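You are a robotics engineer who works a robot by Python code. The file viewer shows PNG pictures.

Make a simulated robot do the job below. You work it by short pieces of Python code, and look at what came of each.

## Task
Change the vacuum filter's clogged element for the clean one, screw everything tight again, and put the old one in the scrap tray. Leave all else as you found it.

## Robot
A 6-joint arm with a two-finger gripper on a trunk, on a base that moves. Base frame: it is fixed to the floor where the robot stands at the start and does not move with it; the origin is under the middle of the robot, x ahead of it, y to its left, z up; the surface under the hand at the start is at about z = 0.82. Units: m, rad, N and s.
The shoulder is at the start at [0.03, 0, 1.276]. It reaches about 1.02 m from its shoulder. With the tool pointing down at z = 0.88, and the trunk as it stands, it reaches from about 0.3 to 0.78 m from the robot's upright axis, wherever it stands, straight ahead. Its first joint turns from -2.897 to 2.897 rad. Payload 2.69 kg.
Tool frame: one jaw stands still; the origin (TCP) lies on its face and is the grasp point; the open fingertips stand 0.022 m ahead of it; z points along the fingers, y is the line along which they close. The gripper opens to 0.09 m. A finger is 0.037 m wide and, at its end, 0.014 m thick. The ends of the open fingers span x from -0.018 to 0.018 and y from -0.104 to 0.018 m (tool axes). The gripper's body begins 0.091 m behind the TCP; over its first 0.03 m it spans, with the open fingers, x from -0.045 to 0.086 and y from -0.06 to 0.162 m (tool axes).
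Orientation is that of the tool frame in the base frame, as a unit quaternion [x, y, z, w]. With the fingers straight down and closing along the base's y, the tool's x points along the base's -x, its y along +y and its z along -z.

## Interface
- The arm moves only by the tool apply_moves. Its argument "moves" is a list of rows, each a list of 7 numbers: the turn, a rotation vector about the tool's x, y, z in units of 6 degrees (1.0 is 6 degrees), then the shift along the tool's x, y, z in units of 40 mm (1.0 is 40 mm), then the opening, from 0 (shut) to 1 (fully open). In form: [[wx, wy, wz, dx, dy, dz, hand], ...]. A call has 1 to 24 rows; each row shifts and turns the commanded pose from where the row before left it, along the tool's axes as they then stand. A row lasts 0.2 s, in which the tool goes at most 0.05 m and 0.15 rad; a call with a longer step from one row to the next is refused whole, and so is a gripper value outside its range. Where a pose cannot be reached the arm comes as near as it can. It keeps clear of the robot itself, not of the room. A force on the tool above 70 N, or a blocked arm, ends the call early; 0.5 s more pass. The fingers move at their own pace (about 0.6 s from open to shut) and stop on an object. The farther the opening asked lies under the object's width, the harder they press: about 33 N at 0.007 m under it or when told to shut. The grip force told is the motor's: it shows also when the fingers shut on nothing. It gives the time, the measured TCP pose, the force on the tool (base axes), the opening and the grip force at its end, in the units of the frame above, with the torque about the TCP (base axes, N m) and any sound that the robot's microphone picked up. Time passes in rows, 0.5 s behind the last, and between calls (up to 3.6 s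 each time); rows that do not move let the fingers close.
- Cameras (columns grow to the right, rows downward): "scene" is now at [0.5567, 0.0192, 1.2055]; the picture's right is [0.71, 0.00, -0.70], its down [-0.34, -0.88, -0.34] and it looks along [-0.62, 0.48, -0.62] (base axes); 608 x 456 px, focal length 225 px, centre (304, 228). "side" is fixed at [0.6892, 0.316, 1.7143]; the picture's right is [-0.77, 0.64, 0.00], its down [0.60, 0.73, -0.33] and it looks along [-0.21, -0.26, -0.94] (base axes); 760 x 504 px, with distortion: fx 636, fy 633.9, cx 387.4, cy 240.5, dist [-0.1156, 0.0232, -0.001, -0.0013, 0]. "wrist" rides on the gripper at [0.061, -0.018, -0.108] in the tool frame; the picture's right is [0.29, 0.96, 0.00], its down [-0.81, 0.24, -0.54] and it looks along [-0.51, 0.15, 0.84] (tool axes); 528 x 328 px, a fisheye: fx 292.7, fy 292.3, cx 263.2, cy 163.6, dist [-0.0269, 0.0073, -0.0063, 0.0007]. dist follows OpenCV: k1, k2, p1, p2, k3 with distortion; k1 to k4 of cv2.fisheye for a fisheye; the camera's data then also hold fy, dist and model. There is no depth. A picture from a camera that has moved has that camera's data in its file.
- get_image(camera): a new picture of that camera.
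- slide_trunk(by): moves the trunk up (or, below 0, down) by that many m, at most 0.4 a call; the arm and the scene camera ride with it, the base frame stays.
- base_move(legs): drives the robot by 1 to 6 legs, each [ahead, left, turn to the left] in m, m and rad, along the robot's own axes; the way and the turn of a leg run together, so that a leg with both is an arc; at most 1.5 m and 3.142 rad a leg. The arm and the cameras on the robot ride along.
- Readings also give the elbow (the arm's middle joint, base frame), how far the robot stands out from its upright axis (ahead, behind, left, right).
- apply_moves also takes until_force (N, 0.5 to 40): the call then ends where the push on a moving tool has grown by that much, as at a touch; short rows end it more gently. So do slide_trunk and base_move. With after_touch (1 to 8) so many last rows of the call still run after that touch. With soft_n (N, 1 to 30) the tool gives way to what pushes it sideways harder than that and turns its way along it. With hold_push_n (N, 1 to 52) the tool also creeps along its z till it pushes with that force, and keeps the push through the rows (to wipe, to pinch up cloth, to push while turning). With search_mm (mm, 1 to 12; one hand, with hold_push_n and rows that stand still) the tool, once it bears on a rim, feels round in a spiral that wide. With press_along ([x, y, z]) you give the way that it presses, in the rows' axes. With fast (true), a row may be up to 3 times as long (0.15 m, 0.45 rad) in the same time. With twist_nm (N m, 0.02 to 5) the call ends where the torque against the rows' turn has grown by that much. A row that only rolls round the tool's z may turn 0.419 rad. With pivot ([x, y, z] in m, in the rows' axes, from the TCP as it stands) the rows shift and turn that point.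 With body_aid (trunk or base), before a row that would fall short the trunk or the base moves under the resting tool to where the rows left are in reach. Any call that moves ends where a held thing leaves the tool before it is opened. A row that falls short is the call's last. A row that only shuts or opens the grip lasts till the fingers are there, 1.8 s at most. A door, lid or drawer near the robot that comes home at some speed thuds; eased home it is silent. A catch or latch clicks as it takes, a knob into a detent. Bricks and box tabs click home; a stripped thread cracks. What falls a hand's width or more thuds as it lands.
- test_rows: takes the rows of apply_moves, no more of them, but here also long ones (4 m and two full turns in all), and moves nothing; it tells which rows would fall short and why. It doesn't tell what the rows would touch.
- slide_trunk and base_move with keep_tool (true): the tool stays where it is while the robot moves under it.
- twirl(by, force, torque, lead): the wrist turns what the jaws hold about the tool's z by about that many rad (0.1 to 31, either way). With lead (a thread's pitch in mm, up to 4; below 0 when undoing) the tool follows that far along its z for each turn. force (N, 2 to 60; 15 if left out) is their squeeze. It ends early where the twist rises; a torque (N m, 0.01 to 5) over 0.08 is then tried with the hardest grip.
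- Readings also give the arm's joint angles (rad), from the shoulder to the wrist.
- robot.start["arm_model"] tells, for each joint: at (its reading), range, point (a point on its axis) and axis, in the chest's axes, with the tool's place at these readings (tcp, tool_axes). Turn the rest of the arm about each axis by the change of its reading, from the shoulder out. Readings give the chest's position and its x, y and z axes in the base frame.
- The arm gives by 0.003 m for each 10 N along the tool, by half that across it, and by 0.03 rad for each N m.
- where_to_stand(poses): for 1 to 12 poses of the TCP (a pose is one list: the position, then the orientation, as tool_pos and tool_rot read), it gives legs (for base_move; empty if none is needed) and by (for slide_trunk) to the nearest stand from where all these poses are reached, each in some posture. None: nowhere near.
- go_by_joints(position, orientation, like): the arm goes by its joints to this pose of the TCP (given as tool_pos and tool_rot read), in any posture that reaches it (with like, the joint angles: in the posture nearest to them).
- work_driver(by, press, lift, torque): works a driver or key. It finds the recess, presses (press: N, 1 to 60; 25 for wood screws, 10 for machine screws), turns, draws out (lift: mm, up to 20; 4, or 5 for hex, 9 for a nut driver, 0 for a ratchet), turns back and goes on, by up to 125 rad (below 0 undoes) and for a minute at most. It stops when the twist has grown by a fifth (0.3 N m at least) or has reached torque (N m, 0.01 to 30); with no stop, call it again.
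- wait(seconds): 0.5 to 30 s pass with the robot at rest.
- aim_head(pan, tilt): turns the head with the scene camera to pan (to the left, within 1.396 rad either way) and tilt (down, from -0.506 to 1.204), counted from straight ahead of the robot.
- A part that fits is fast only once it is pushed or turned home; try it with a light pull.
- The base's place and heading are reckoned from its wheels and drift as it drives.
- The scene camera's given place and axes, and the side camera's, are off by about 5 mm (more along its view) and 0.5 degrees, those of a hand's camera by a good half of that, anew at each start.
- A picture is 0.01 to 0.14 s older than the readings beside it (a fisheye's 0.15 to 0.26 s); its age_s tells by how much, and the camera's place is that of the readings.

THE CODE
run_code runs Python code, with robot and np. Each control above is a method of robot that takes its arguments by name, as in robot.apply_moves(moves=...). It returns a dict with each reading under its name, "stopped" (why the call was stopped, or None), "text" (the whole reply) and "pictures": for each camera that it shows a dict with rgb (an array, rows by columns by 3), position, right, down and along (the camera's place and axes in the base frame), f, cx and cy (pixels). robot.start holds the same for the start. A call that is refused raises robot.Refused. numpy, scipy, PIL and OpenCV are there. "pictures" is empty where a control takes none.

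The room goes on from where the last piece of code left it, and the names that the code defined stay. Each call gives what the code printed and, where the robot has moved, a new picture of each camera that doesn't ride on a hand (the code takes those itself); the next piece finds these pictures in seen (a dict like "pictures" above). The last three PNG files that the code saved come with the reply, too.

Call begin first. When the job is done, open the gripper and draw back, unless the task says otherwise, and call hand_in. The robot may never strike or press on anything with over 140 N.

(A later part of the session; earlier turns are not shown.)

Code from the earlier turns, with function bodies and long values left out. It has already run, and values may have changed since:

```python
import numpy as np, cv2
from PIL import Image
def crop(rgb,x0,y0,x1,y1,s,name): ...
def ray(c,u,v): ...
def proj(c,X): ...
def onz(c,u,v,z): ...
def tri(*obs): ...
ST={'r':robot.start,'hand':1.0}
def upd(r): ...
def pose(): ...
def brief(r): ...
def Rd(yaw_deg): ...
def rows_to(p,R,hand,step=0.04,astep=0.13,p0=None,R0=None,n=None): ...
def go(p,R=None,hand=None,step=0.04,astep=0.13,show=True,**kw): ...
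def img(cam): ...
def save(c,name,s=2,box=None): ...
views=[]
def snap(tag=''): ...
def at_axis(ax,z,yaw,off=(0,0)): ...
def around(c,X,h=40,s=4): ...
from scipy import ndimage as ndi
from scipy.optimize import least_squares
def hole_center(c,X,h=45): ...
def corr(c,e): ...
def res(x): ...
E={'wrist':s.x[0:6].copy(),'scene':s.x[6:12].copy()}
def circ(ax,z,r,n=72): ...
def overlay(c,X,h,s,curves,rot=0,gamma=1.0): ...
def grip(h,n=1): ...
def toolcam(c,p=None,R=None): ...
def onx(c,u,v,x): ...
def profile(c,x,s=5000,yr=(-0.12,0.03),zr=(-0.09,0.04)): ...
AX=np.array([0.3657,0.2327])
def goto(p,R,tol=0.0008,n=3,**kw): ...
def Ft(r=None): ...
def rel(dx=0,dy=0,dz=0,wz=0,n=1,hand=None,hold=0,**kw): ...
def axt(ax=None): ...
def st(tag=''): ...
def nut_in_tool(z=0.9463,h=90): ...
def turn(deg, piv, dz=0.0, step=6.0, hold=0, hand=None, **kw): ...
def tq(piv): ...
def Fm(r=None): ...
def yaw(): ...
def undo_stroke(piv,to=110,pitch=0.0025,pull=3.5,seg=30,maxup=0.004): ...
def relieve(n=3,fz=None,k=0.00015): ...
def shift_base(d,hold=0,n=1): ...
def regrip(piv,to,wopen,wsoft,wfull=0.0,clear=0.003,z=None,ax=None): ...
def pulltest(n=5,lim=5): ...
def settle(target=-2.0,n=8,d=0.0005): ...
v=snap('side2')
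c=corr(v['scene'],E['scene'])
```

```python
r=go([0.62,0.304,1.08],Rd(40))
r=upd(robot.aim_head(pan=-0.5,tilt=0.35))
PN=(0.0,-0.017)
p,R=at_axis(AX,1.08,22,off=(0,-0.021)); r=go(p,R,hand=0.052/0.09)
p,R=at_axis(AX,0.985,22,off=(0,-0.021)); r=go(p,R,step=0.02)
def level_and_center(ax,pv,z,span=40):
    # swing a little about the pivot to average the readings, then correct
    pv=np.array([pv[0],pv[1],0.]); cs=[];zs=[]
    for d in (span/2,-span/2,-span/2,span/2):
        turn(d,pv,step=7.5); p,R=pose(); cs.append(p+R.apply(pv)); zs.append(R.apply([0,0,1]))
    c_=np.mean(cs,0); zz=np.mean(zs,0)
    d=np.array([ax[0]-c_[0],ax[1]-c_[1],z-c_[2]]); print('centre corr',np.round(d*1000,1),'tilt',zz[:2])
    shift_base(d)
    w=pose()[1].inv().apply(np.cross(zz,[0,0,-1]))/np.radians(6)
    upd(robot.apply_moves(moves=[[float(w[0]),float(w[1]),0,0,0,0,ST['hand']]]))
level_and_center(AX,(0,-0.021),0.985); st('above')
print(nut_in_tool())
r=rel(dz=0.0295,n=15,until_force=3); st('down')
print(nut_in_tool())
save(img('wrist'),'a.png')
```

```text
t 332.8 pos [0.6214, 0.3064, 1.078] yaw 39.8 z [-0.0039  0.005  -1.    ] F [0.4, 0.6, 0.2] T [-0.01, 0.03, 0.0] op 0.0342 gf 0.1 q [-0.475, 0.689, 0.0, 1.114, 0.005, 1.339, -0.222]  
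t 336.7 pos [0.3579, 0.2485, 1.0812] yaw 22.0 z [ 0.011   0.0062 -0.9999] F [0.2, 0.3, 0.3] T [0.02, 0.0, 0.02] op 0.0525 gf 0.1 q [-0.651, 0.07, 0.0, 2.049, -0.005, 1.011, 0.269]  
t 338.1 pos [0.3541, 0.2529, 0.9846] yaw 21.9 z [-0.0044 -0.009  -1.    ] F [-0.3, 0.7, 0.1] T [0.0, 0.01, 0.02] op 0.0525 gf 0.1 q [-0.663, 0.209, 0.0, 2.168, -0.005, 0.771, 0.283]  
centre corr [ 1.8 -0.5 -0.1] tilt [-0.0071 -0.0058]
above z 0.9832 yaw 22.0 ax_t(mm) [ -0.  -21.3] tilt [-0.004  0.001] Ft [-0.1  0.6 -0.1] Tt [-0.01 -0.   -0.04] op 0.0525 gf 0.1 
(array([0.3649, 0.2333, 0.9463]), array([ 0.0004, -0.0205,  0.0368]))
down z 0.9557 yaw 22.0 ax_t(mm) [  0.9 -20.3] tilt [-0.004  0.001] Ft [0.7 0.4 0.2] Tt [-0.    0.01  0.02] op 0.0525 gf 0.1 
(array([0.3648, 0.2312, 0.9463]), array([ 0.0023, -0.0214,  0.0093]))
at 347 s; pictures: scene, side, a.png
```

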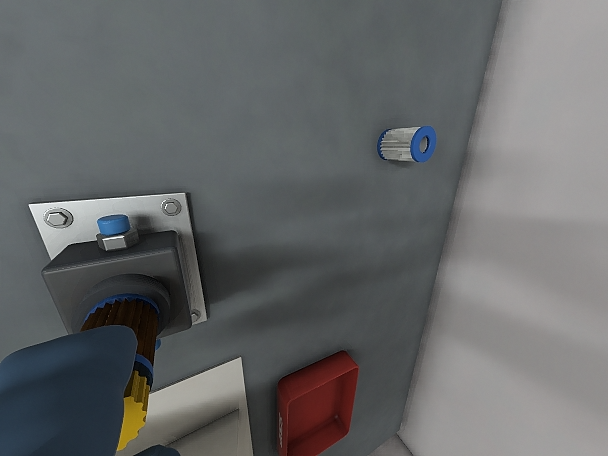

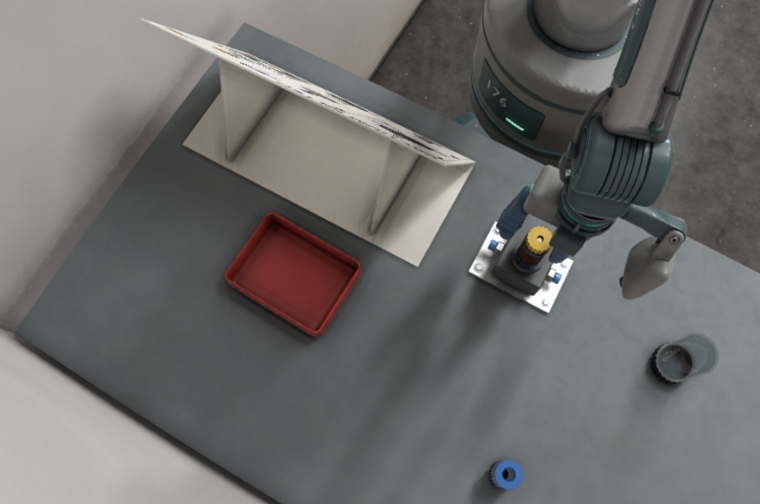

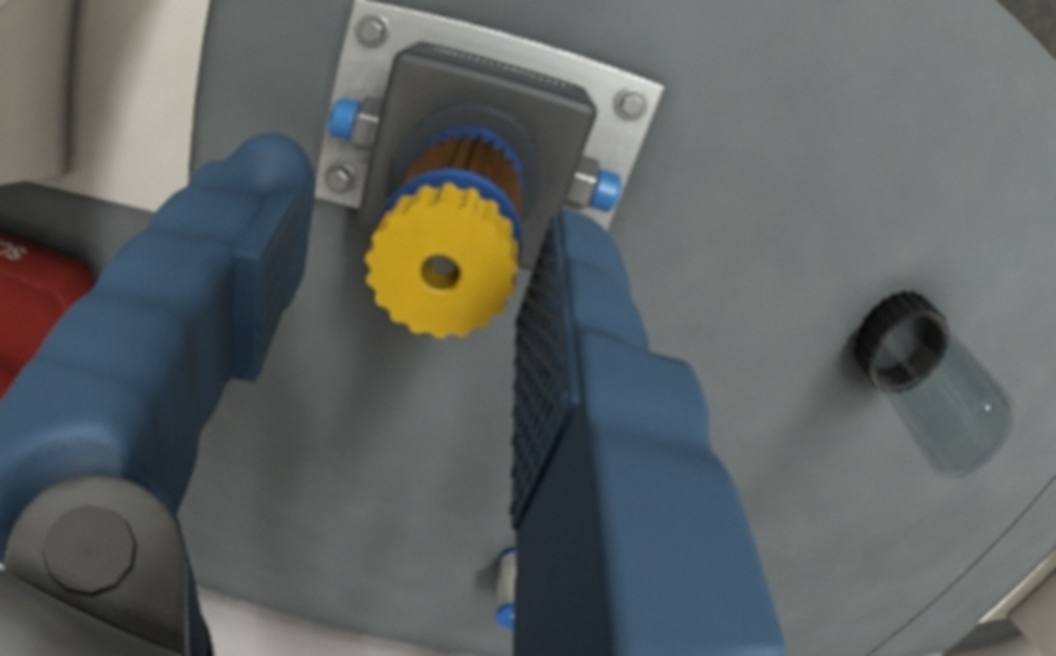

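```python
rel(dx=0.001,dy=-0.002,dz=0.0005,hold=3); st('a')
for i in range(6):
    r=rel(dy=-0.001,hold=3); st('touch Fm=%s'%np.round(Fm(),1))
    if Fm()[1]>1.5: break
for w_ in [0.040,0.036,0.032,0.028]:
    r=rel(hand=w_/0.09,n=1,hold=3); st('close %.3f'%w_)
    if r['grasp_force']>12: break
relieve(); st('rel')
print(nut_in_tool())
save(img('wrist'),'a.png',4,(100,40,340,240))
```

```text
a z 0.9556 yaw 22.0 ax_t(mm) [  0.2 -17.8] tilt [-0.004  0.001] Ft [-0.3 -1.   0.5] Tt [0.   0.02 0.01] op 0.0525 gf 0.0 
touch Fm=[-0.1 -0.   0.1] z 0.9548 yaw 22.0 ax_t(mm) [ -0.8 -16.9] tilt [-0.004  0.001] Ft [-0.2  1.1  0.2] Tt [ 0.   -0.01  0.03] op 0.0525 gf 0.2 
touch Fm=[ 0.5  2.2 -0.5] z 0.9548 yaw 22.0 ax_t(mm) [ -0.6 -17.5] tilt [-0.004  0.001] Ft [0.6 2.3 0.7] Tt [-0.02  0.02 -0.01] op 0.0525 gf 0.0 
close 0.040 z 0.9547 yaw 22.0 ax_t(mm) [ -0.6 -17.5] tilt [0.003 0.005] Ft [ 1.1  2.7 -0.9] Tt [-0.04  0.    0.02] op 0.0405 gf 0.1 
close 0.036 z 0.9546 yaw 22.0 ax_t(mm) [ -0.9 -17.5] tilt [0.003 0.005] Ft [-1.   2.   0.2] Tt [-0.04  0.01 -0.01] op 0.0362 gf 0.1 
close 0.032 z 0.9546 yaw 22.0 ax_t(mm) [ -0.8 -17.4] tilt [0.002 0.002] Ft [ 1.1  2.2 -1. ] Tt [-0.01  0.01  0.01] op 0.0326 gf 2.7 
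close 0.028 z 0.9546 yaw 22.0 ax_t(mm) [ -0.9 -17.1] tilt [-0.003  0.006] Ft [ 2.5  0.7 -0.8] Tt [-0.1   0.04 -0.04] op 0.032 gf 20.5 
rel z 0.9546 yaw 22.0 ax_t(mm) [ -0.9 -17.1] tilt [-0.003  0.006] Ft [ 2.5  0.7 -0.8] Tt [-0.1   0.04 -0.04] op 0.032 gf 20.5 
(array([0.3649, 0.2321, 0.9463]), array([ 0.0001, -0.0173,  0.0082]))
at 354 s; pictures: scene, side, a.png
```

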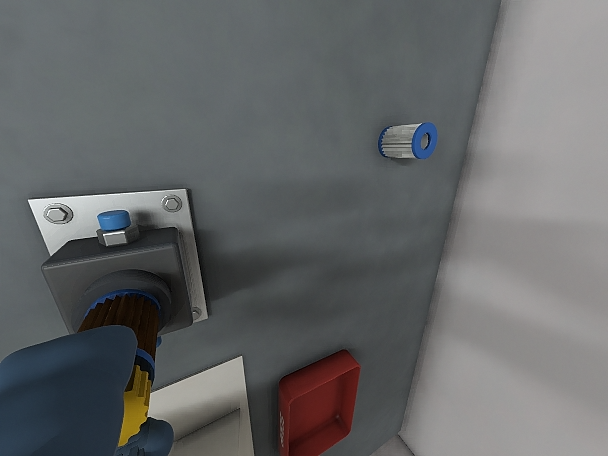

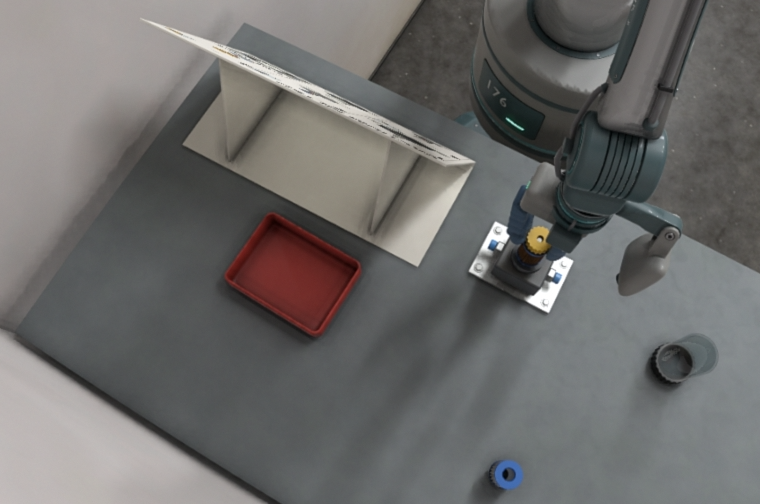

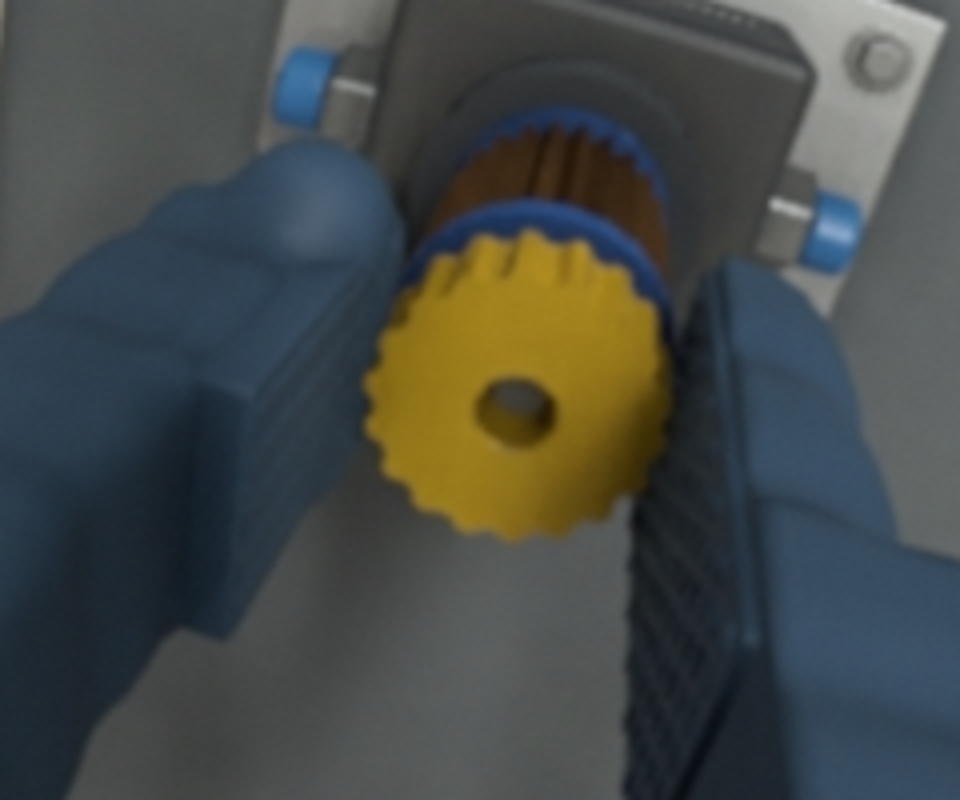

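```python
PN=(0.0,-0.017)
rel(hand=0.0,hold=2); st('full')
w0=img('wrist')
LOG={'ang':0.0,'dz':0.0}
for d in [2,2,2,3,3,6,6,6]:
    r=turn(d,PN,step=1.5); LOG['ang']+=d; st('a=%d T=%.2f'%(LOG['ang'],tq(PN)))
    if r['stopped'] or abs(tq(PN))>1.2 or np.linalg.norm(Ft()[0])>25: break
w=img('wrist')
Image.fromarray(np.hstack([cv2.resize(x['rgb'][40:240,120:320],None,fx=4,fy=4,interpolation=cv2.INTER_CUBIC) for x in(w0,w)])).save('a.png')
```

```text
full z 0.9546 yaw 22.0 ax_t(mm) [ -0.8 -17. ] tilt [-0.002  0.002] Ft [ 1.1  1.8 -0.9] Tt [-0.24  0.   -0.  ] op 0.032 gf 32.4 
a=2 T=0.14 z 0.9542 yaw 23.5 ax_t(mm) [ -0.7 -16.1] tilt [-0.003  0.004] Ft [0.6 1.4 0.6] Tt [-0.27 -0.01  0.15] op 0.032 gf 31.6 
a=4 T=0.19 z 0.9542 yaw 25.4 ax_t(mm) [ -0.8 -16.1] tilt [-0.003  0.003] Ft [-1.8 -1.3 -1.8] Tt [-0.04 -0.02  0.16] op 0.032 gf 32.4 
a=6 T=0.18 z 0.9535 yaw 27.8 ax_t(mm) [ -0.2 -16.4] tilt [-0.005  0.003] Ft [-0.9 -2.7 -0.3] Tt [-0.03 -0.04  0.17] op 0.032 gf 32.0 
a=9 T=0.15 z 0.9543 yaw 30.7 ax_t(mm) [ -0.7 -16.5] tilt [-0.007  0.002] Ft [-0.9 -1.4 -0.8] Tt [ 0.13 -0.01  0.13] op 0.032 gf 32.2 
a=12 T=0.16 z 0.9536 yaw 33.7 ax_t(mm) [ -0.6 -16.3] tilt [0.    0.006] Ft [-3.7 -3.7 -0. ] Tt [-0.02 -0.01  0.1 ] op 0.032 gf 32.8 
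a=18 T=0.13 z 0.9539 yaw 39.9 ax_t(mm) [ -0.9 -16.1] tilt [0.003 0.003] Ft [-1.4 -2.4  0.2] Tt [-0.01 -0.01  0.11] op 0.032 gf 32.6 
a=24 T=0.11 z 0.9536 yaw 45.6 ax_t(mm) [ -1.3 -16.1] tilt [0.001 0.003] Ft [-1.4 -5.5 -0.2] Tt [ 0.03 -0.03  0.09] op 0.032 gf 31.9 
a=30 T=0.10 z 0.9539 yaw 51.8 ax_t(mm) [ -1.4 -17.5] tilt [0.001 0.003] Ft [ 0.9 -3.5  0.6] Tt [ 0.   -0.03  0.12] op 0.032 gf 31.9
at 361 s; pictures: scene, side, a.png
```

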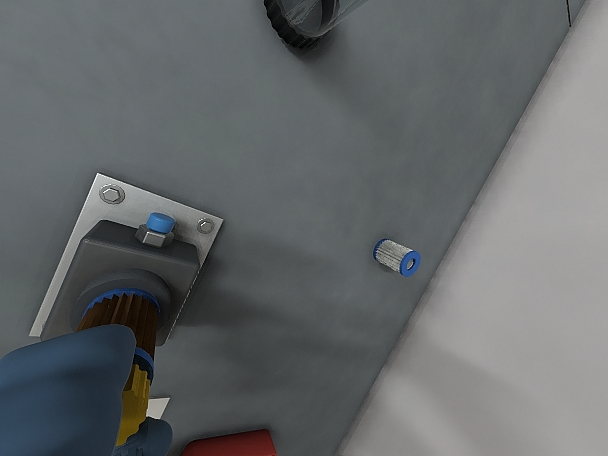

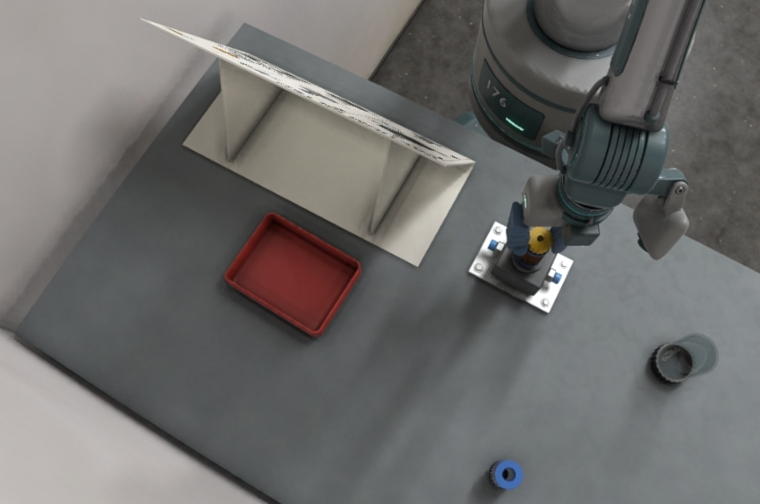

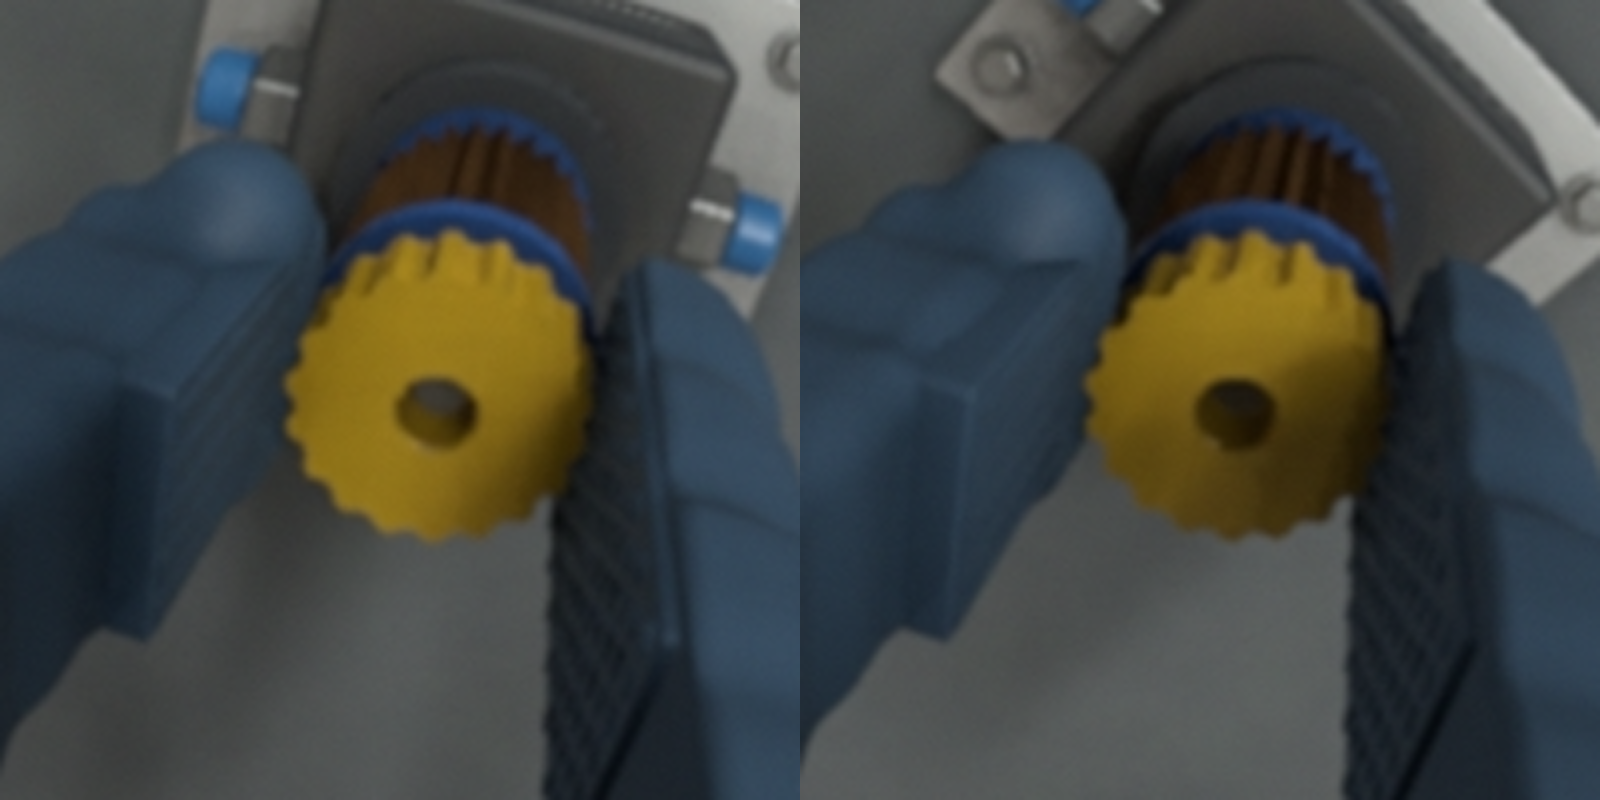

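```python
WC=toolcam(corr(img('wrist'),E['wrist']))
def wristtool():
    w=img('wrist'); c=dict(WC); c['rgb']=w['rgb']; return c
def nut_fit(c,guess=(0,-0.017,0.008),rad=None):
    a=cv2.resize(c['rgb'].astype(np.float32),None,fx=3,fy=3,interpolation=cv2.INTER_CUBIC)
    y=((a[...,0]+a[...,1])/2-a[...,2])
    uvh=hole_center(c,guess,60)
    pts=[]
    for t in np.radians(np.arange(20,200,3)):
        rr=np.arange(18,60,0.2); xs=(uvh[0]+rr*np.cos(t)+.5)*3-.5; ys=(uvh[1]+rr*np.sin(t)+.5)*3-.5
        pr=ndi.map_coordinates(y,[ys,xs],order=1)
        k=np.argmax(pr<8)
        if k<30: continue
        lo=np.median(pr[k+10:k+25]) if k+25<len(pr) else 0; hi=np.median(pr[max(k-35,0):k-15])
        j=np.argmax(pr[max(k-35,0):]<(lo+hi)/2)+max(k-35,0)
        pts.append((uvh[0]+rr[j]*np.cos(t),uvh[1]+rr[j]*np.sin(t)))
    def rad_at(z):
        C=onz(c,*uvh,z); return C,np.mean([np.linalg.norm(onz(c,*p,z)-C) for p in pts])
    if rad is None: return rad_at(guess[2])
    C,r0=rad_at(guess[2]); z=c['position'][2]+(guess[2]-c['position'][2])*rad/r0
    return rad_at(z)[0]
C_,NR=nut_fit(wristtool(),(0,-0.017,0.0078)); print(C_,NR)
print(undo_stroke(PN,pitch=0.0015,pull=2.5))
print(nut_fit(wristtool(),rad=NR))
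for k in range(2):
    if not regrip(PN,-70,0.046,0.031): break
    print('nut',nut_fit(wristtool(),rad=NR))
    s_=undo_stroke(PN,pitch=0.0015,pull=2.5,seg=45); print(s_)
    print('nut',nut_fit(wristtool(),rad=NR))
    if s_=='stop': break
    if Fm()[2]<1.5 and pulltest(lim=3): print('FREE'); break
save(img('wrist'),'a.png',4,(100,40,340,240))
```

```text
Traceback (most recent call last):
  File "code32", line 23, in <module>
    C_,NR=nut_fit(wristtool(),(0,-0.017,0.0078)); print(C_,NR)
          ~~~~~~~^^^^^^^^^^^^^^^^^^^^^^^^^^^^^^^
  File "code32", line 8, in nut_fit
    uvh=hole_center(c,guess,60)
  File "code9", line 13, in hole_center
    lab,n=ndi.label(hm); k=np.argmax(ndi.sum(hm,lab,range(1,n+1)))+1
                           ~~~~~~~~~^^^^^^^^^^^^^^^^^^^^^^^^^^^^^^
ValueError: attempt to get argmax of an empty sequence
at 361 s; pictures: none, as the robot has not moved
```

```python
def nut_fit(c,guess=(0,-0.017,0.008),rad=None,dbg=False):
    a=cv2.GaussianBlur(cv2.resize(c['rgb'].astype(np.float32),None,fx=3,fy=3,interpolation=cv2.INTER_CUBIC),(0,0),1)
    y=((a[...,0]+a[...,1])/2-a[...,2])
    uvh=proj(c,guess)[0]; pts=[]
    for t in np.radians(np.arange(0,215,3)):
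        rr=np.arange(22,62,0.2); xs=(uvh[0]+rr*np.cos(t)+.5)*3-.5; ys=(uvh[1]+rr*np.sin(t)+.5)*3-.5
        pr=ndi.map_coordinates(y,[ys,xs],order=1)
        k=np.argmax(pr<10)
        if k<20 or k+25>=len(pr): continue
        k0=max(k-35,0); lo=np.median(pr[k+10:k+25]); hi=np.median(pr[k0:k-12])
        j=np.argmax(pr[k0:]<(lo+hi)/2)+k0
        pts.append((uvh[0]+rr[j]*np.cos(t),uvh[1]+rr[j]*np.sin(t)))
    Q=np.array([onz(c,*p,guess[2]) for p in pts])
    s=least_squares(lambda x:np.hypot(Q[:,0]-x[0],Q[:,1]-x[1])-x[2],[guess[0],guess[1],0.017],loss='soft_l1',f_scale=0.0005,x_scale=0.001)
    C=np.array([s.x[0],s.x[1],guess[2]])
    if rad is None: return C,s.x[2]
    return c['position']+(C-c['position'])*rad/s.x[2]
C_,NR=nut_fit(wristtool(),(0,-0.017,0.0078)); print(C_,NR)
c0=dict(WC); c0['rgb']=w0['rgb']; print(nut_fit(c0,rad=NR))
print(undo_stroke(PN,pitch=0.0015,pull=2.5))
print(nut_fit(wristtool(),rad=NR))
for k in range(2):
    if not regrip(PN,-70,0.046,0.031): break
    print('nut',nut_fit(wristtool(),rad=NR))
    s_=undo_stroke(PN,pitch=0.0015,pull=2.5,seg=45); print(s_)
    print('nut',nut_fit(wristtool(),rad=NR))
    if s_=='stop': break
    if Fm()[2]<1.5 and pulltest(lim=3): print('FREE'); break
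save(img('wrist'),'a.png',4,(100,40,340,240))
```

```text
[-0.0026 -0.0186  0.0078] 0.01685254578253958
[-0.0018 -0.0186  0.0064]
a=60 dz=0.5 T=0.08 Fm=[ 1.9 -2.5  0. ] z 0.9549 yaw 81.8 ax_t(mm) [ -0.7 -15.1] tilt [-0.001  0.004] Ft [ 1.7 -1.8  0.2] Tt [-0.   -0.03  0.11] op 0.032 gf 32.8 
a=88 dz=1.1 T=0.02 Fm=[ 3.  -5.5  0.1] z 0.9551 yaw 110.4 ax_t(mm) [ -2.  -15.7] tilt [-0.     0.003] Ft [ 2.3 -5.7 -0. ] Tt [-0.04  0.    0.06] op 0.032 gf 33.0 
end
[-0.0023 -0.0187  0.0072]
recentre [-1.8  1.   0. ] tilt [ 0.0001 -0.0016]
soft z 0.9559 yaw -70.2 ax_t(mm) [ -0.1 -16.4] tilt [ 0.003 -0.002] Ft [ 1.2  2.6 -0.7] Tt [-0.05 -0.01 -0.05] op 0.0327 gf 6.4 
grip z 0.9562 yaw -70.4 ax_t(mm) [ -0.4 -17.9] tilt [ 0.003 -0.002] Ft [-2.2  1.3 -0.6] Tt [-0.07 -0.02 -0.05] op 0.032 gf 29.6 
nut [-0.0017 -0.0184  0.0097]
a=133 dz=2.0 T=0.04 Fm=[-4.7 -1.2  0.1] z 0.9558 yaw -25.1 ax_t(mm) [ -0.2 -16.2] tilt [0.002 0.002] Ft [-4.6 -0.8 -0.5] Tt [-0.08 -0.1  -0.04] op 0.032 gf 30.6 
a=178 dz=2.7 T=0.02 Fm=[-3.5 -3.8  0.2] z 0.9560 yaw 19.9 ax_t(mm) [  0.8 -16. ] tilt [0.001 0.004] Ft [-2.8 -3.6  0.5] Tt [-0.01 -0.01 -0.03] op 0.032 gf 30.1 
a=223 dz=3.3 T=-0.00 Fm=[ 0.6 -5.   2.7] z 0.9570 yaw 64.5 ax_t(mm) [ -0.2 -16.5] tilt [-0.003  0.001] Ft [ 0.8 -5.5  2.3] Tt [-0.04 -0.06  0.01] op 0.032 gf 30.1 
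a=268 dz=3.5 T=0.00 Fm=[ 0.9 -4.8  2.3] z 0.9552 yaw 109.7 ax_t(mm) [ -1.6 -16.5] tilt [-0.004 -0.002] Ft [-0.2 -5.4  2.3] Tt [-0.25 -0.06 -0.  ] op 0.032 gf 30.5 
end
nut [-0.0024 -0.0186  0.0102]
recentre [-2.  -0.2  0. ] tilt [-0.0008 -0.0029]
soft z 0.9568 yaw -70.0 ax_t(mm) [ -0.5 -17. ] tilt [ 0.003 -0.002] Ft [-1.6  2.7 -1. ] Tt [-0.06  0.01  0.02] op 0.0326 gf 5.5 
grip z 0.9574 yaw -70.0 ax_t(mm) [ -0.4 -17.5] tilt [ 0.002 -0.001] Ft [-1.9 -0.6 -2.2] Tt [ 0.12 -0.   -0.  ] op 0.0317 gf 30.2 
nut [-0.0017 -0.0184  0.0109]
a=313 dz=4.3 T=0.04 Fm=[-2.  -2.7 -0. ] z 0.9560 yaw -25.2 ax_t(mm) [ -0.3 -16.6] tilt [ 0.006 -0.001] Ft [-1.7 -2.9  0. ] Tt [-0.04 -0.02  0.01] op 0.0317 gf 30.9 
a=358 dz=5.0 T=0.00 Fm=[-3.3 -6.5  0.3] z 0.9566 yaw 20.0 ax_t(mm) [ -0.2 -16.9] tilt [0.005 0.005] Ft [-3.  -6.3  0.8] Tt [-0.01 -0.03 -0.05] op 0.0317 gf 30.2 
a=403 dz=5.7 T=0.05 Fm=[ 0.2 -4.7  5.9] z 0.9571 yaw 64.8 ax_t(mm) [  1.3 -16.6] tilt [-0.001  0.009] Ft [-0.7 -5.3  3.8] Tt [-0.26  0.02  0.04] op 0.0317 gf 30.7 
a=448 dz=5.2 T=-0.00 Fm=[ 1.3 -4.5  2.9] z 0.9585 yaw 109.8 ax_t(mm) [  0.4 -15.4] tilt [-0.004  0.005] Ft [ 1.9 -4.5  2.9] Tt [-0.25 -0.02  0.03] op 0.0317 gf 30.7 
end
nut [-0.0024 -0.0186  0.0117]
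at 423 s; pictures: scene, side, a.png
```

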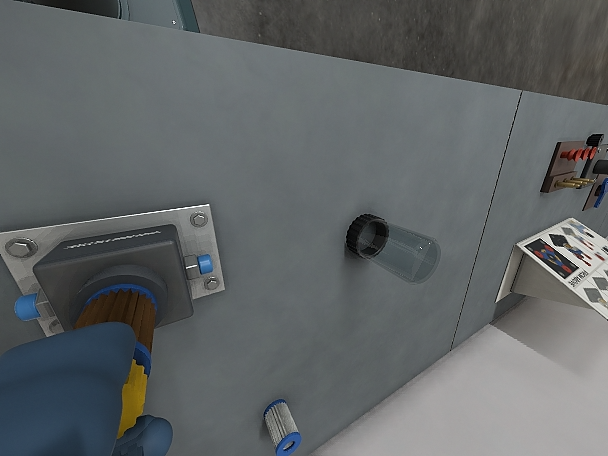

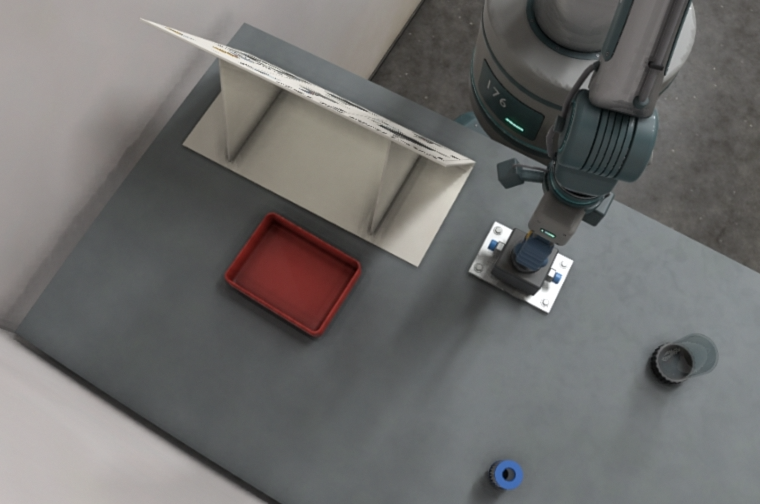

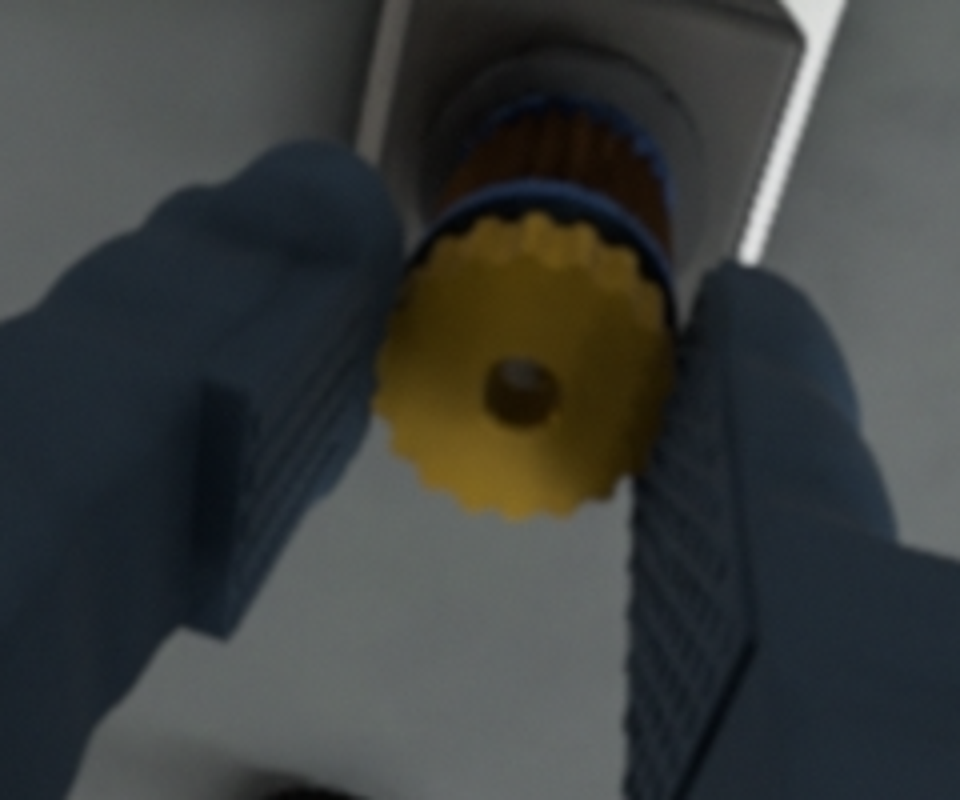

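```python
tc=[toolcam(v['wrist'],v['p'],v['R']) for v in views]
print(np.array([t['position'] for t in tc]).mean(0),np.array([t['position'] for t in tc]).std(0))
WC=dict(tc[0])
for k in('position','right','down','along'): WC[k]=np.mean([t[k] for t in tc],0)
WC=corr(WC,E['wrist'])
c0=dict(WC); c0['rgb']=w0['rgb']; C_,NR=nut_fit(c0,(0,-0.017,0.0081)); print(C_,NR)
PN=(0.0,-0.0163)
def nut_round(n):
    for k in range(n):
        if not regrip(PN,-70,0.046,0.031,z=0.9540+0.00125*LOG['ang']/360): return 'stop'
        print('nut',nut_fit(wristtool(),rad=NR))
        rel(dz=-0.0008)
        s_=undo_stroke(PN,pitch=0.00125,pull=2.0,seg=45); print(s_)
        print('nut',nut_fit(wristtool(),rad=NR))
        if s_=='stop': return s_
        if Fm()[2]<2.0 and pulltest(lim=2.5): return 'FREE'
print(nut_round(3))
save(img('wrist'),'a.png',4,(100,40,340,240))
```

```text
[ 0.0613 -0.0183 -0.1083] [0.0009 0.0009 0.0006]
[-0.0016 -0.0163  0.0081] 0.016920850416081466
recentre [-1.  -0.1 -2.4] tilt [0.0004 0.0027]
soft z 0.9560 yaw -69.9 ax_t(mm) [  1.3 -16.7] tilt [0.001 0.009] Ft [1.3 1.6 0.5] Tt [-0.03  0.01 -0.02] op 0.0324 gf 5.2 
grip z 0.9559 yaw -69.8 ax_t(mm) [  1.3 -16.3] tilt [0.002 0.003] Ft [-1.6 -1.1 -0.2] Tt [-0.11  0.    0.01] op 0.0321 gf 31.5 
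nut [ 0.0004 -0.0161  0.0094]
a=493 dz=5.6 T=0.00 Fm=[-0.4  2.2  6.9] z 0.9560 yaw -25.1 ax_t(mm) [  2.4 -16.4] tilt [0.    0.002] Ft [-1.5  2.5  6.4] Tt [-0.04 -0.01 -0.02] op 0.0321 gf 30.9 
a=538 dz=4.8 T=-0.01 Fm=[-3.2  3.7 -0.2] z 0.9556 yaw 20.0 ax_t(mm) [  1.1 -17.1] tilt [0.003 0.007] Ft [-2.7  3.7  0.3] Tt [ 0.02 -0.02 -0.05] op 0.0321 gf 30.6 
a=583 dz=5.4 T=-0.01 Fm=[-2.1  0.9  0.3] z 0.9565 yaw 64.8 ax_t(mm) [  1.4 -15.7] tilt [-0.001  0.009] Ft [-2.8  0.7 -0.7] Tt [-0.02 -0.06 -0.05] op 0.0321 gf 30.8 
a=628 dz=5.9 T=-0.01 Fm=[-8.3  0.6  1.8] z 0.9554 yaw 110.0 ax_t(mm) [  1.8 -16.1] tilt [-0.003  0.002] Ft [-8.1  1.2  1.4] Tt [-0.11 -0.09 -0.14] op 0.0321 gf 31.5 
end
nut [-0.0001 -0.0163  0.0099]
pull Fm=[-9.6  1.7  4.5] z 0.9554 yaw 110.0 ax_t(mm) [  1.7 -16.1] tilt [-0.003  0.002] Ft [-9.9  1.7  4.6] Tt [-0.18 -0.16 -0.15] op 0.0321 gf 30.8 
recentre [-0.9 -1.6 -0.2] tilt [ 0.0003 -0.0007]
soft z 0.9574 yaw -70.0 ax_t(mm) [  0.  -16.4] tilt [ 0.006 -0.002] Ft [ 1.3  2.1 -0.4] Tt [-0.05  0.04 -0.01] op 0.0328 gf 5.3 
grip z 0.9574 yaw -69.9 ax_t(mm) [  0.  -16.1] tilt [0.005 0.004] Ft [ 1.5 -1.6 -1.3] Tt [-0.14  0.06 -0.03] op 0.032 gf 30.6 
nut [-0.     -0.016   0.0104]
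a=673 dz=6.5 T=0.02 Fm=[-2.2  2.   4.1] z 0.9577 yaw -25.0 ax_t(mm) [  1.8 -16. ] tilt [0.005 0.005] Ft [-2.1  3.2  4.3] Tt [-0.28 -0.   -0.02] op 0.032 gf 30.5 
a=718 dz=6.2 T=0.01 Fm=[-3.8 -0.4  1. ] z 0.9581 yaw 20.1 ax_t(mm) [  1.3 -15.1] tilt [0.001 0.006] Ft [-3.6 -0.3  1.2] Tt [-0.16 -0.08 -0.05] op 0.032 gf 30.2 
a=763 dz=6.6 T=0.02 Fm=[-5.4  0.2  3.4] z 0.9578 yaw 64.8 ax_t(mm) [  0.7 -15.6] tilt [0.    0.007] Ft [-5.8 -0.7  3.2] Tt [-0.2  -0.08 -0.08] op 0.032 gf 30.4 
a=808 dz=6.5 T=0.04 Fm=[-5.3 -1.6  0.9] z 0.9571 yaw 110.1 ax_t(mm) [  1.1 -15.2] tilt [-0.003  0.002] Ft [-5.5 -1.   0.8] Tt [-0.19 -0.05 -0.05] op 0.032 gf 30.4 
end
nut [-0.0008 -0.0163  0.0114]
pull Fm=[-6.1 -1.6  4.1] z 0.9571 yaw 110.1 ax_t(mm) [  1.1 -15.2] tilt [-0.003  0.002] Ft [-5.6 -1.8  4. ] Tt [-0.17 -0.07 -0.07] op 0.032 gf 30.5 
recentre [-1.6 -1.8 -1.3] tilt [ 0.0009 -0.0001]
soft z 0.9576 yaw -70.2 ax_t(mm) [ -0.8 -16.7] tilt [0.006 0.001] Ft [ 0.7  4.  -0.1] Tt [-0.05 -0.02  0.01] op 0.0327 gf 5.6 
grip z 0.9575 yaw -70.3 ax_t(mm) [ -0.8 -16.4] tilt [0.004 0.002] Ft [ 1.1  2.  -0.4] Tt [-0.11  0.02 -0.02] op 0.0321 gf 29.6 
nut [-0.0008 -0.0161  0.0094]
a=853 dz=7.1 T=0.06 Fm=[1.8 3.3 3.6] z 0.9565 yaw -25.1 ax_t(mm) [ -1.  -16.7] tilt [0.001 0.006] Ft [2.1 3.7 4. ] Tt [-0.06 -0.01  0.09] op 0.0321 gf 30.1 
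a=898 dz=6.9 T=0.01 Fm=[ 1.6 -2.6 -0.4] z 0.9572 yaw 19.8 ax_t(mm) [ -0.3 -16.9] tilt [-0.003  0.004] Ft [ 1.9 -2.7  0.5] Tt [-0.02 -0.07  0.04] op 0.0321 gf 30.7 
a=943 dz=7.6 T=0.02 Fm=[ 0.6 -2.8  6.4] z 0.9578 yaw 64.8 ax_t(mm) [  0.3 -16.5] tilt [-0.003  0.005] Ft [ 1.3 -2.4  6.6] Tt [-0.01  0.03  0.04] op 0.0321 gf 30.2 
a=988 dz=6.8 T=-0.05 Fm=[-0.6 -0.9  0.2] z 0.9574 yaw 109.6 ax_t(mm) [ -0. -16.] tilt [-0.     0.003] Ft [-0.2 -0.2 -0.1] Tt [-0.14 -0.02 -0.05] op 0.0321 gf 30.2 
end
nut [-0.0013 -0.0163  0.01  ]
pull Fm=[-1.8 -0.5  2.9] z 0.9574 yaw 109.6 ax_t(mm) [ -0. -16.] tilt [-0.     0.003] Ft [-2.3 -0.1  2.5] Tt [-0.21 -0.04 -0.02] op 0.0321 gf 30.6 
None
at 513 s; pictures: scene, side, a.png
```

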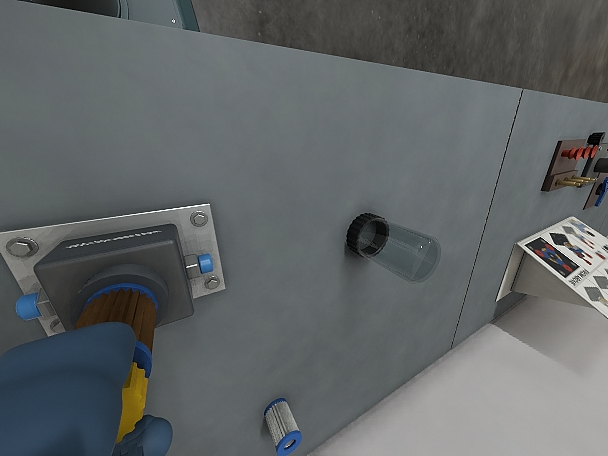

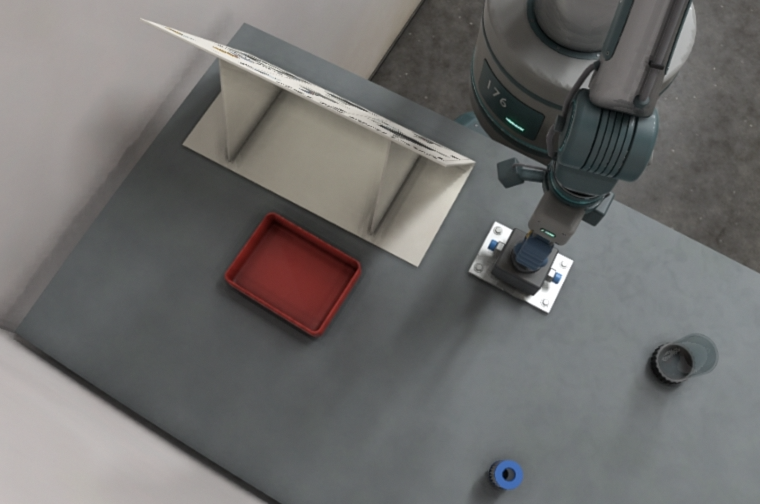

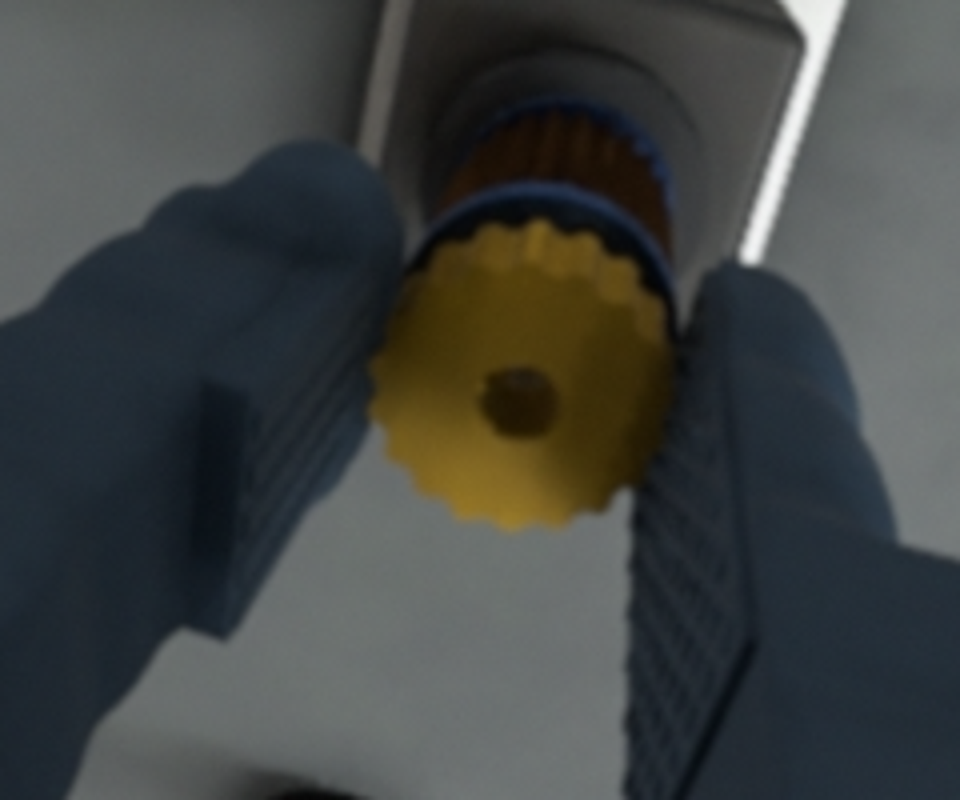

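```python
def nut_round(n):
    for k in range(n):
        if not regrip(PN,-70,0.046,0.031,z=0.9536+0.0011*LOG['ang']/360): return 'stop'
        print('nut',nut_fit(wristtool(),rad=NR))
        rel(dz=-0.0008)
        s_=undo_stroke(PN,pitch=0.00125,pull=2.0,seg=45); print(s_)
        print('nut',nut_fit(wristtool(),rad=NR))
        if s_=='stop': return s_
        relieve()
        if pulltest(lim=4): return 'FREE'
        rel(dz=0.001,hold=3)
print(nut_round(3))
save(img('wrist'),'a.png',4,(100,40,340,240))
```

```text
recentre [-0.8  0.3 -1.4] tilt [-0.0005  0.0025]
soft z 0.9563 yaw -70.0 ax_t(mm) [  0.4 -17.1] tilt [0.001 0.004] Ft [-1.   2.2 -0.1] Tt [-0.08  0.    0.01] op 0.0328 gf 5.3 
grip z 0.9568 yaw -70.0 ax_t(mm) [ -0.2 -17.3] tilt [0.002 0.003] Ft [ 2.4 -1.  -0.3] Tt [-0.12  0.04 -0.01] op 0.0322 gf 30.5 
nut [-0.0005 -0.0161  0.0087]
a=1033 dz=7.5 T=0.02 Fm=[-1.1  2.3  3.7] z 0.9565 yaw -25.1 ax_t(mm) [  0.2 -17.2] tilt [-0.002  0.002] Ft [-0.8  3.1  3.1] Tt [-0.05 -0.01  0.01] op 0.0322 gf 29.9 
a=1078 dz=7.3 T=0.01 Fm=[-2.8  0.   3.1] z 0.9562 yaw 19.7 ax_t(mm) [  1.7 -14.6] tilt [-0.001  0.006] Ft [-1.9  0.3  3.5] Tt [-0.02 -0.01 -0.02] op 0.0322 gf 30.0 
a=1123 dz=7.2 T=0.04 Fm=[-1.2 -2.3 -0.1] z 0.9587 yaw 64.7 ax_t(mm) [  0.2 -15.9] tilt [0.002 0.001] Ft [-2.2 -1.7  0.1] Tt [ 0.05 -0.01  0.01] op 0.0322 gf 30.2 
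a=1168 dz=7.8 T=-0.01 Fm=[ 0.1  0.1 -0. ] z 0.9600 yaw 109.6 ax_t(mm) [ -0.6 -15.4] tilt [ 0.002 -0.001] Ft [0.8 0.5 0. ] Tt [-0.    0.01 -0.  ] op 0.0322 gf 30.1 
end
nut [-0.0013 -0.0163  0.0092]
pull Fm=[-0.1 -0.1 -0.2] z 0.9600 yaw 109.5 ax_t(mm) [ -0.7 -15.2] tilt [ 0.002 -0.001] Ft [0.4 0.4 0.5] Tt [-0.    0.01 -0.02] op 0.0322 gf 29.4 
pull Fm=[0.3 0.4 0.3] z 0.9627 yaw 109.5 ax_t(mm) [ -0.4 -14.2] tilt [ 0.002 -0.001] Ft [-0.1 -0.7 -0.4] Tt [-0.02  0.02 -0.  ] op 0.0322 gf 30.1 
pull Fm=[-0.2 -0.1  0.6] z 0.9628 yaw 109.5 ax_t(mm) [ -1.2 -16.2] tilt [ 0.002 -0.001] Ft [ 1.  -0.4  0.6] Tt [ 0.01  0.03 -0.01] op 0.0322 gf 30.0 
pull Fm=[-0.1  0.1  0.3] z 0.9637 yaw 109.5 ax_t(mm) [  0.  -15.6] tilt [ 0.002 -0.001] Ft [-0.2 -0.2  0.4] Tt [-0.02  0.02 -0.02] op 0.0322 gf 30.5 
pull Fm=[ 0.2 -0.4 -0.1] z 0.9637 yaw 109.5 ax_t(mm) [  0.  -15.6] tilt [ 0.002 -0.001] Ft [ 0.4 -0.6 -0.6] Tt [-0.01  0.03  0.02] op 0.0322 gf 30.0 
FREE
at 548 s; pictures: scene, side, a.png
```

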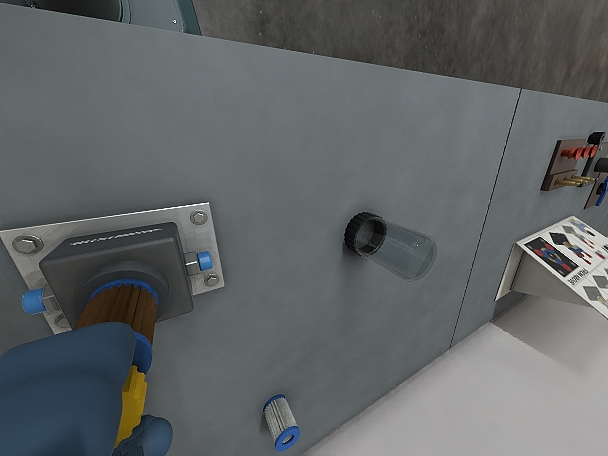

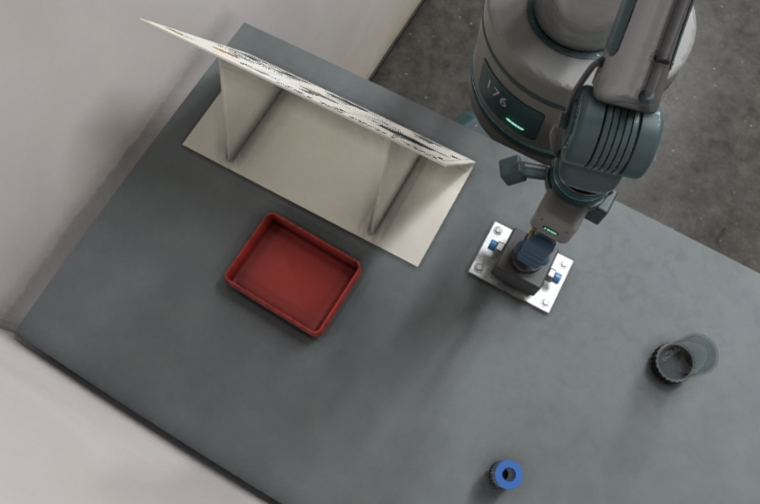

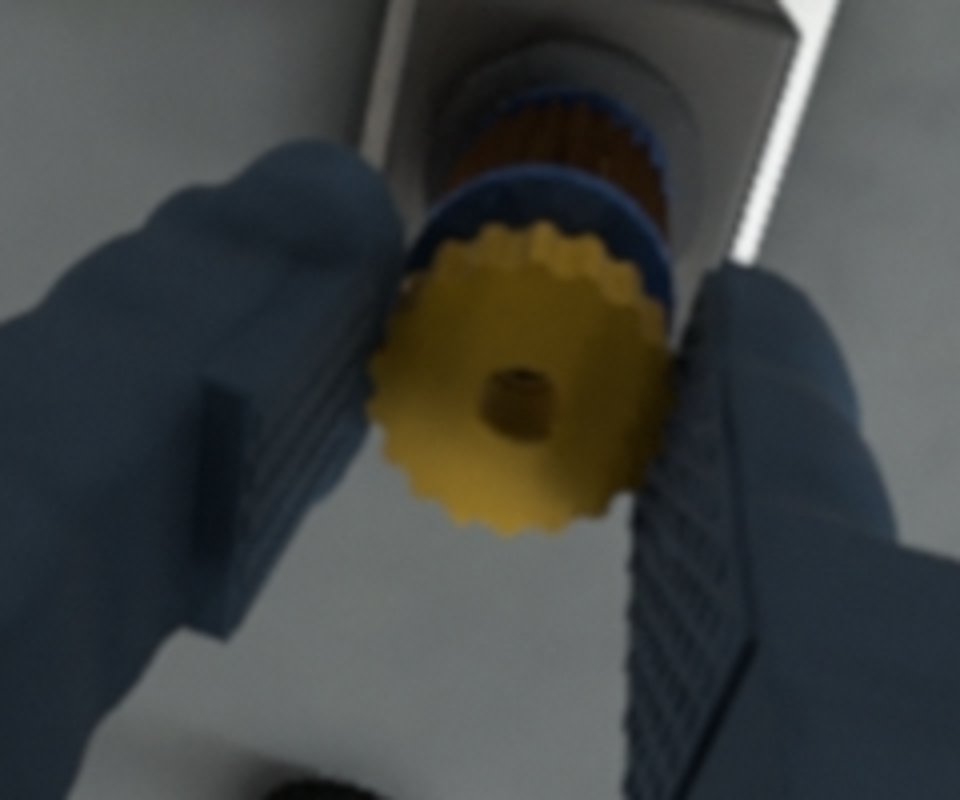

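```python
r=rel(dz=-0.02,n=14,until_force=3); st('lift')
if not r['stopped']:
    r=rel(dz=-0.04,n=4); w1=img('wrist'); print('nut',nut_fit(wristtool(),rad=NR))
    r=turn(22-yaw(),PN,step=7); st('turned')
    NUT=np.array([0.52,0.33])
    p,R=at_axis(NUT,1.02,22,off=PN); r=go(p,R,step=0.025)
    p,R=at_axis(NUT,0.865,22,off=PN); r=go(p,R,step=0.025)
    level_and_center(NUT,PN,0.865,span=24)
    r=rel(dz=0.012,n=4); st('near')
    r=rel(dz=0.015,n=15,until_force=2); st('touch'); rel(hold=3)
    print(settle(-1.5)); print('nut',nut_fit(wristtool(),rad=NR))
    save(w1,'a.png'); save(img('wrist'),'b.png')
```

```text
lift z 0.9843 yaw 109.5 ax_t(mm) [  0.2 -18.5] tilt [ 0.002 -0.001] Ft [-0.1  0.2  0.2] Tt [0.01 0.   0.02] op 0.0322 gf 30.0 
nut [-0.0013 -0.0162  0.0091]
turned z 1.0254 yaw 22.0 ax_t(mm) [  0.4 -14.9] tilt [0.006 0.003] Ft [-0.7  0.3  0. ] Tt [ 0.04 -0.01  0.02] op 0.0322 gf 30.6 
t 557.4 pos [0.5125, 0.3462, 1.0197] yaw 22.1 z [ 0.0004 -0.002  -1.    ] F [0.8, -1.0, -0.6] T [0.01, 0.0, 0.0] op 0.0322 gf 30.0 q [-0.621, 0.543, 0.0, 1.532, -0.002, 1.065, 0.237]  
t 559.2 pos [0.5128, 0.3457, 0.8629] yaw 22.1 z [ 0.0023 -0.0016 -1.    ] F [0.9, -0.3, 0.0] T [0.03, 0.0, 0.01] op 0.0322 gf 29.9 q [-0.623, 0.745, 0.0, 1.644, -0.003, 0.749, 0.239]  
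centre corr [0.1 0.2 1.9] tilt [-0.0064  0.0009]
near z 0.8527 yaw 21.9 ax_t(mm) [179.8 -48. ] tilt [ 0.004 -0.001] Ft [ 0.4 -0.1  0.1] Tt [-0.02  0.03  0.01] op 0.0322 gf 30.3 
touch z 0.8426 yaw 21.9 ax_t(mm) [179.6 -49.7] tilt [0.004 0.001] Ft [-1.4  0.1 -2.8] Tt [-0.02 -0.02  0.03] op 0.0322 gf 29.8 stopped in row 13: the force on the tool changed by as much as was asked; the commanded pose now lies on the row's line, as far along as the tool got
settle Fm=[ 0.1 -0.1 -0.3] z 0.8427 yaw 21.9 ax_t(mm) [178.6 -48.7] tilt [ 0.004 -0.001] Ft [ 0.9  0.2 -0.4] Tt [0.01 0.03 0.02] op 0.0322 gf 30.3 
settle Fm=[ 0.1 -1.  -3.6] z 0.8414 yaw 21.9 ax_t(mm) [181.3 -49.2] tilt [ 0.006 -0.001] Ft [-0.7 -0.8 -2.7] Tt [-0.01  0.02 -0.  ] op 0.0322 gf 30.1 
True
nut [-0.0009 -0.0162  0.0081]
at 570 s; pictures: scene, side, a.png, b.png
```

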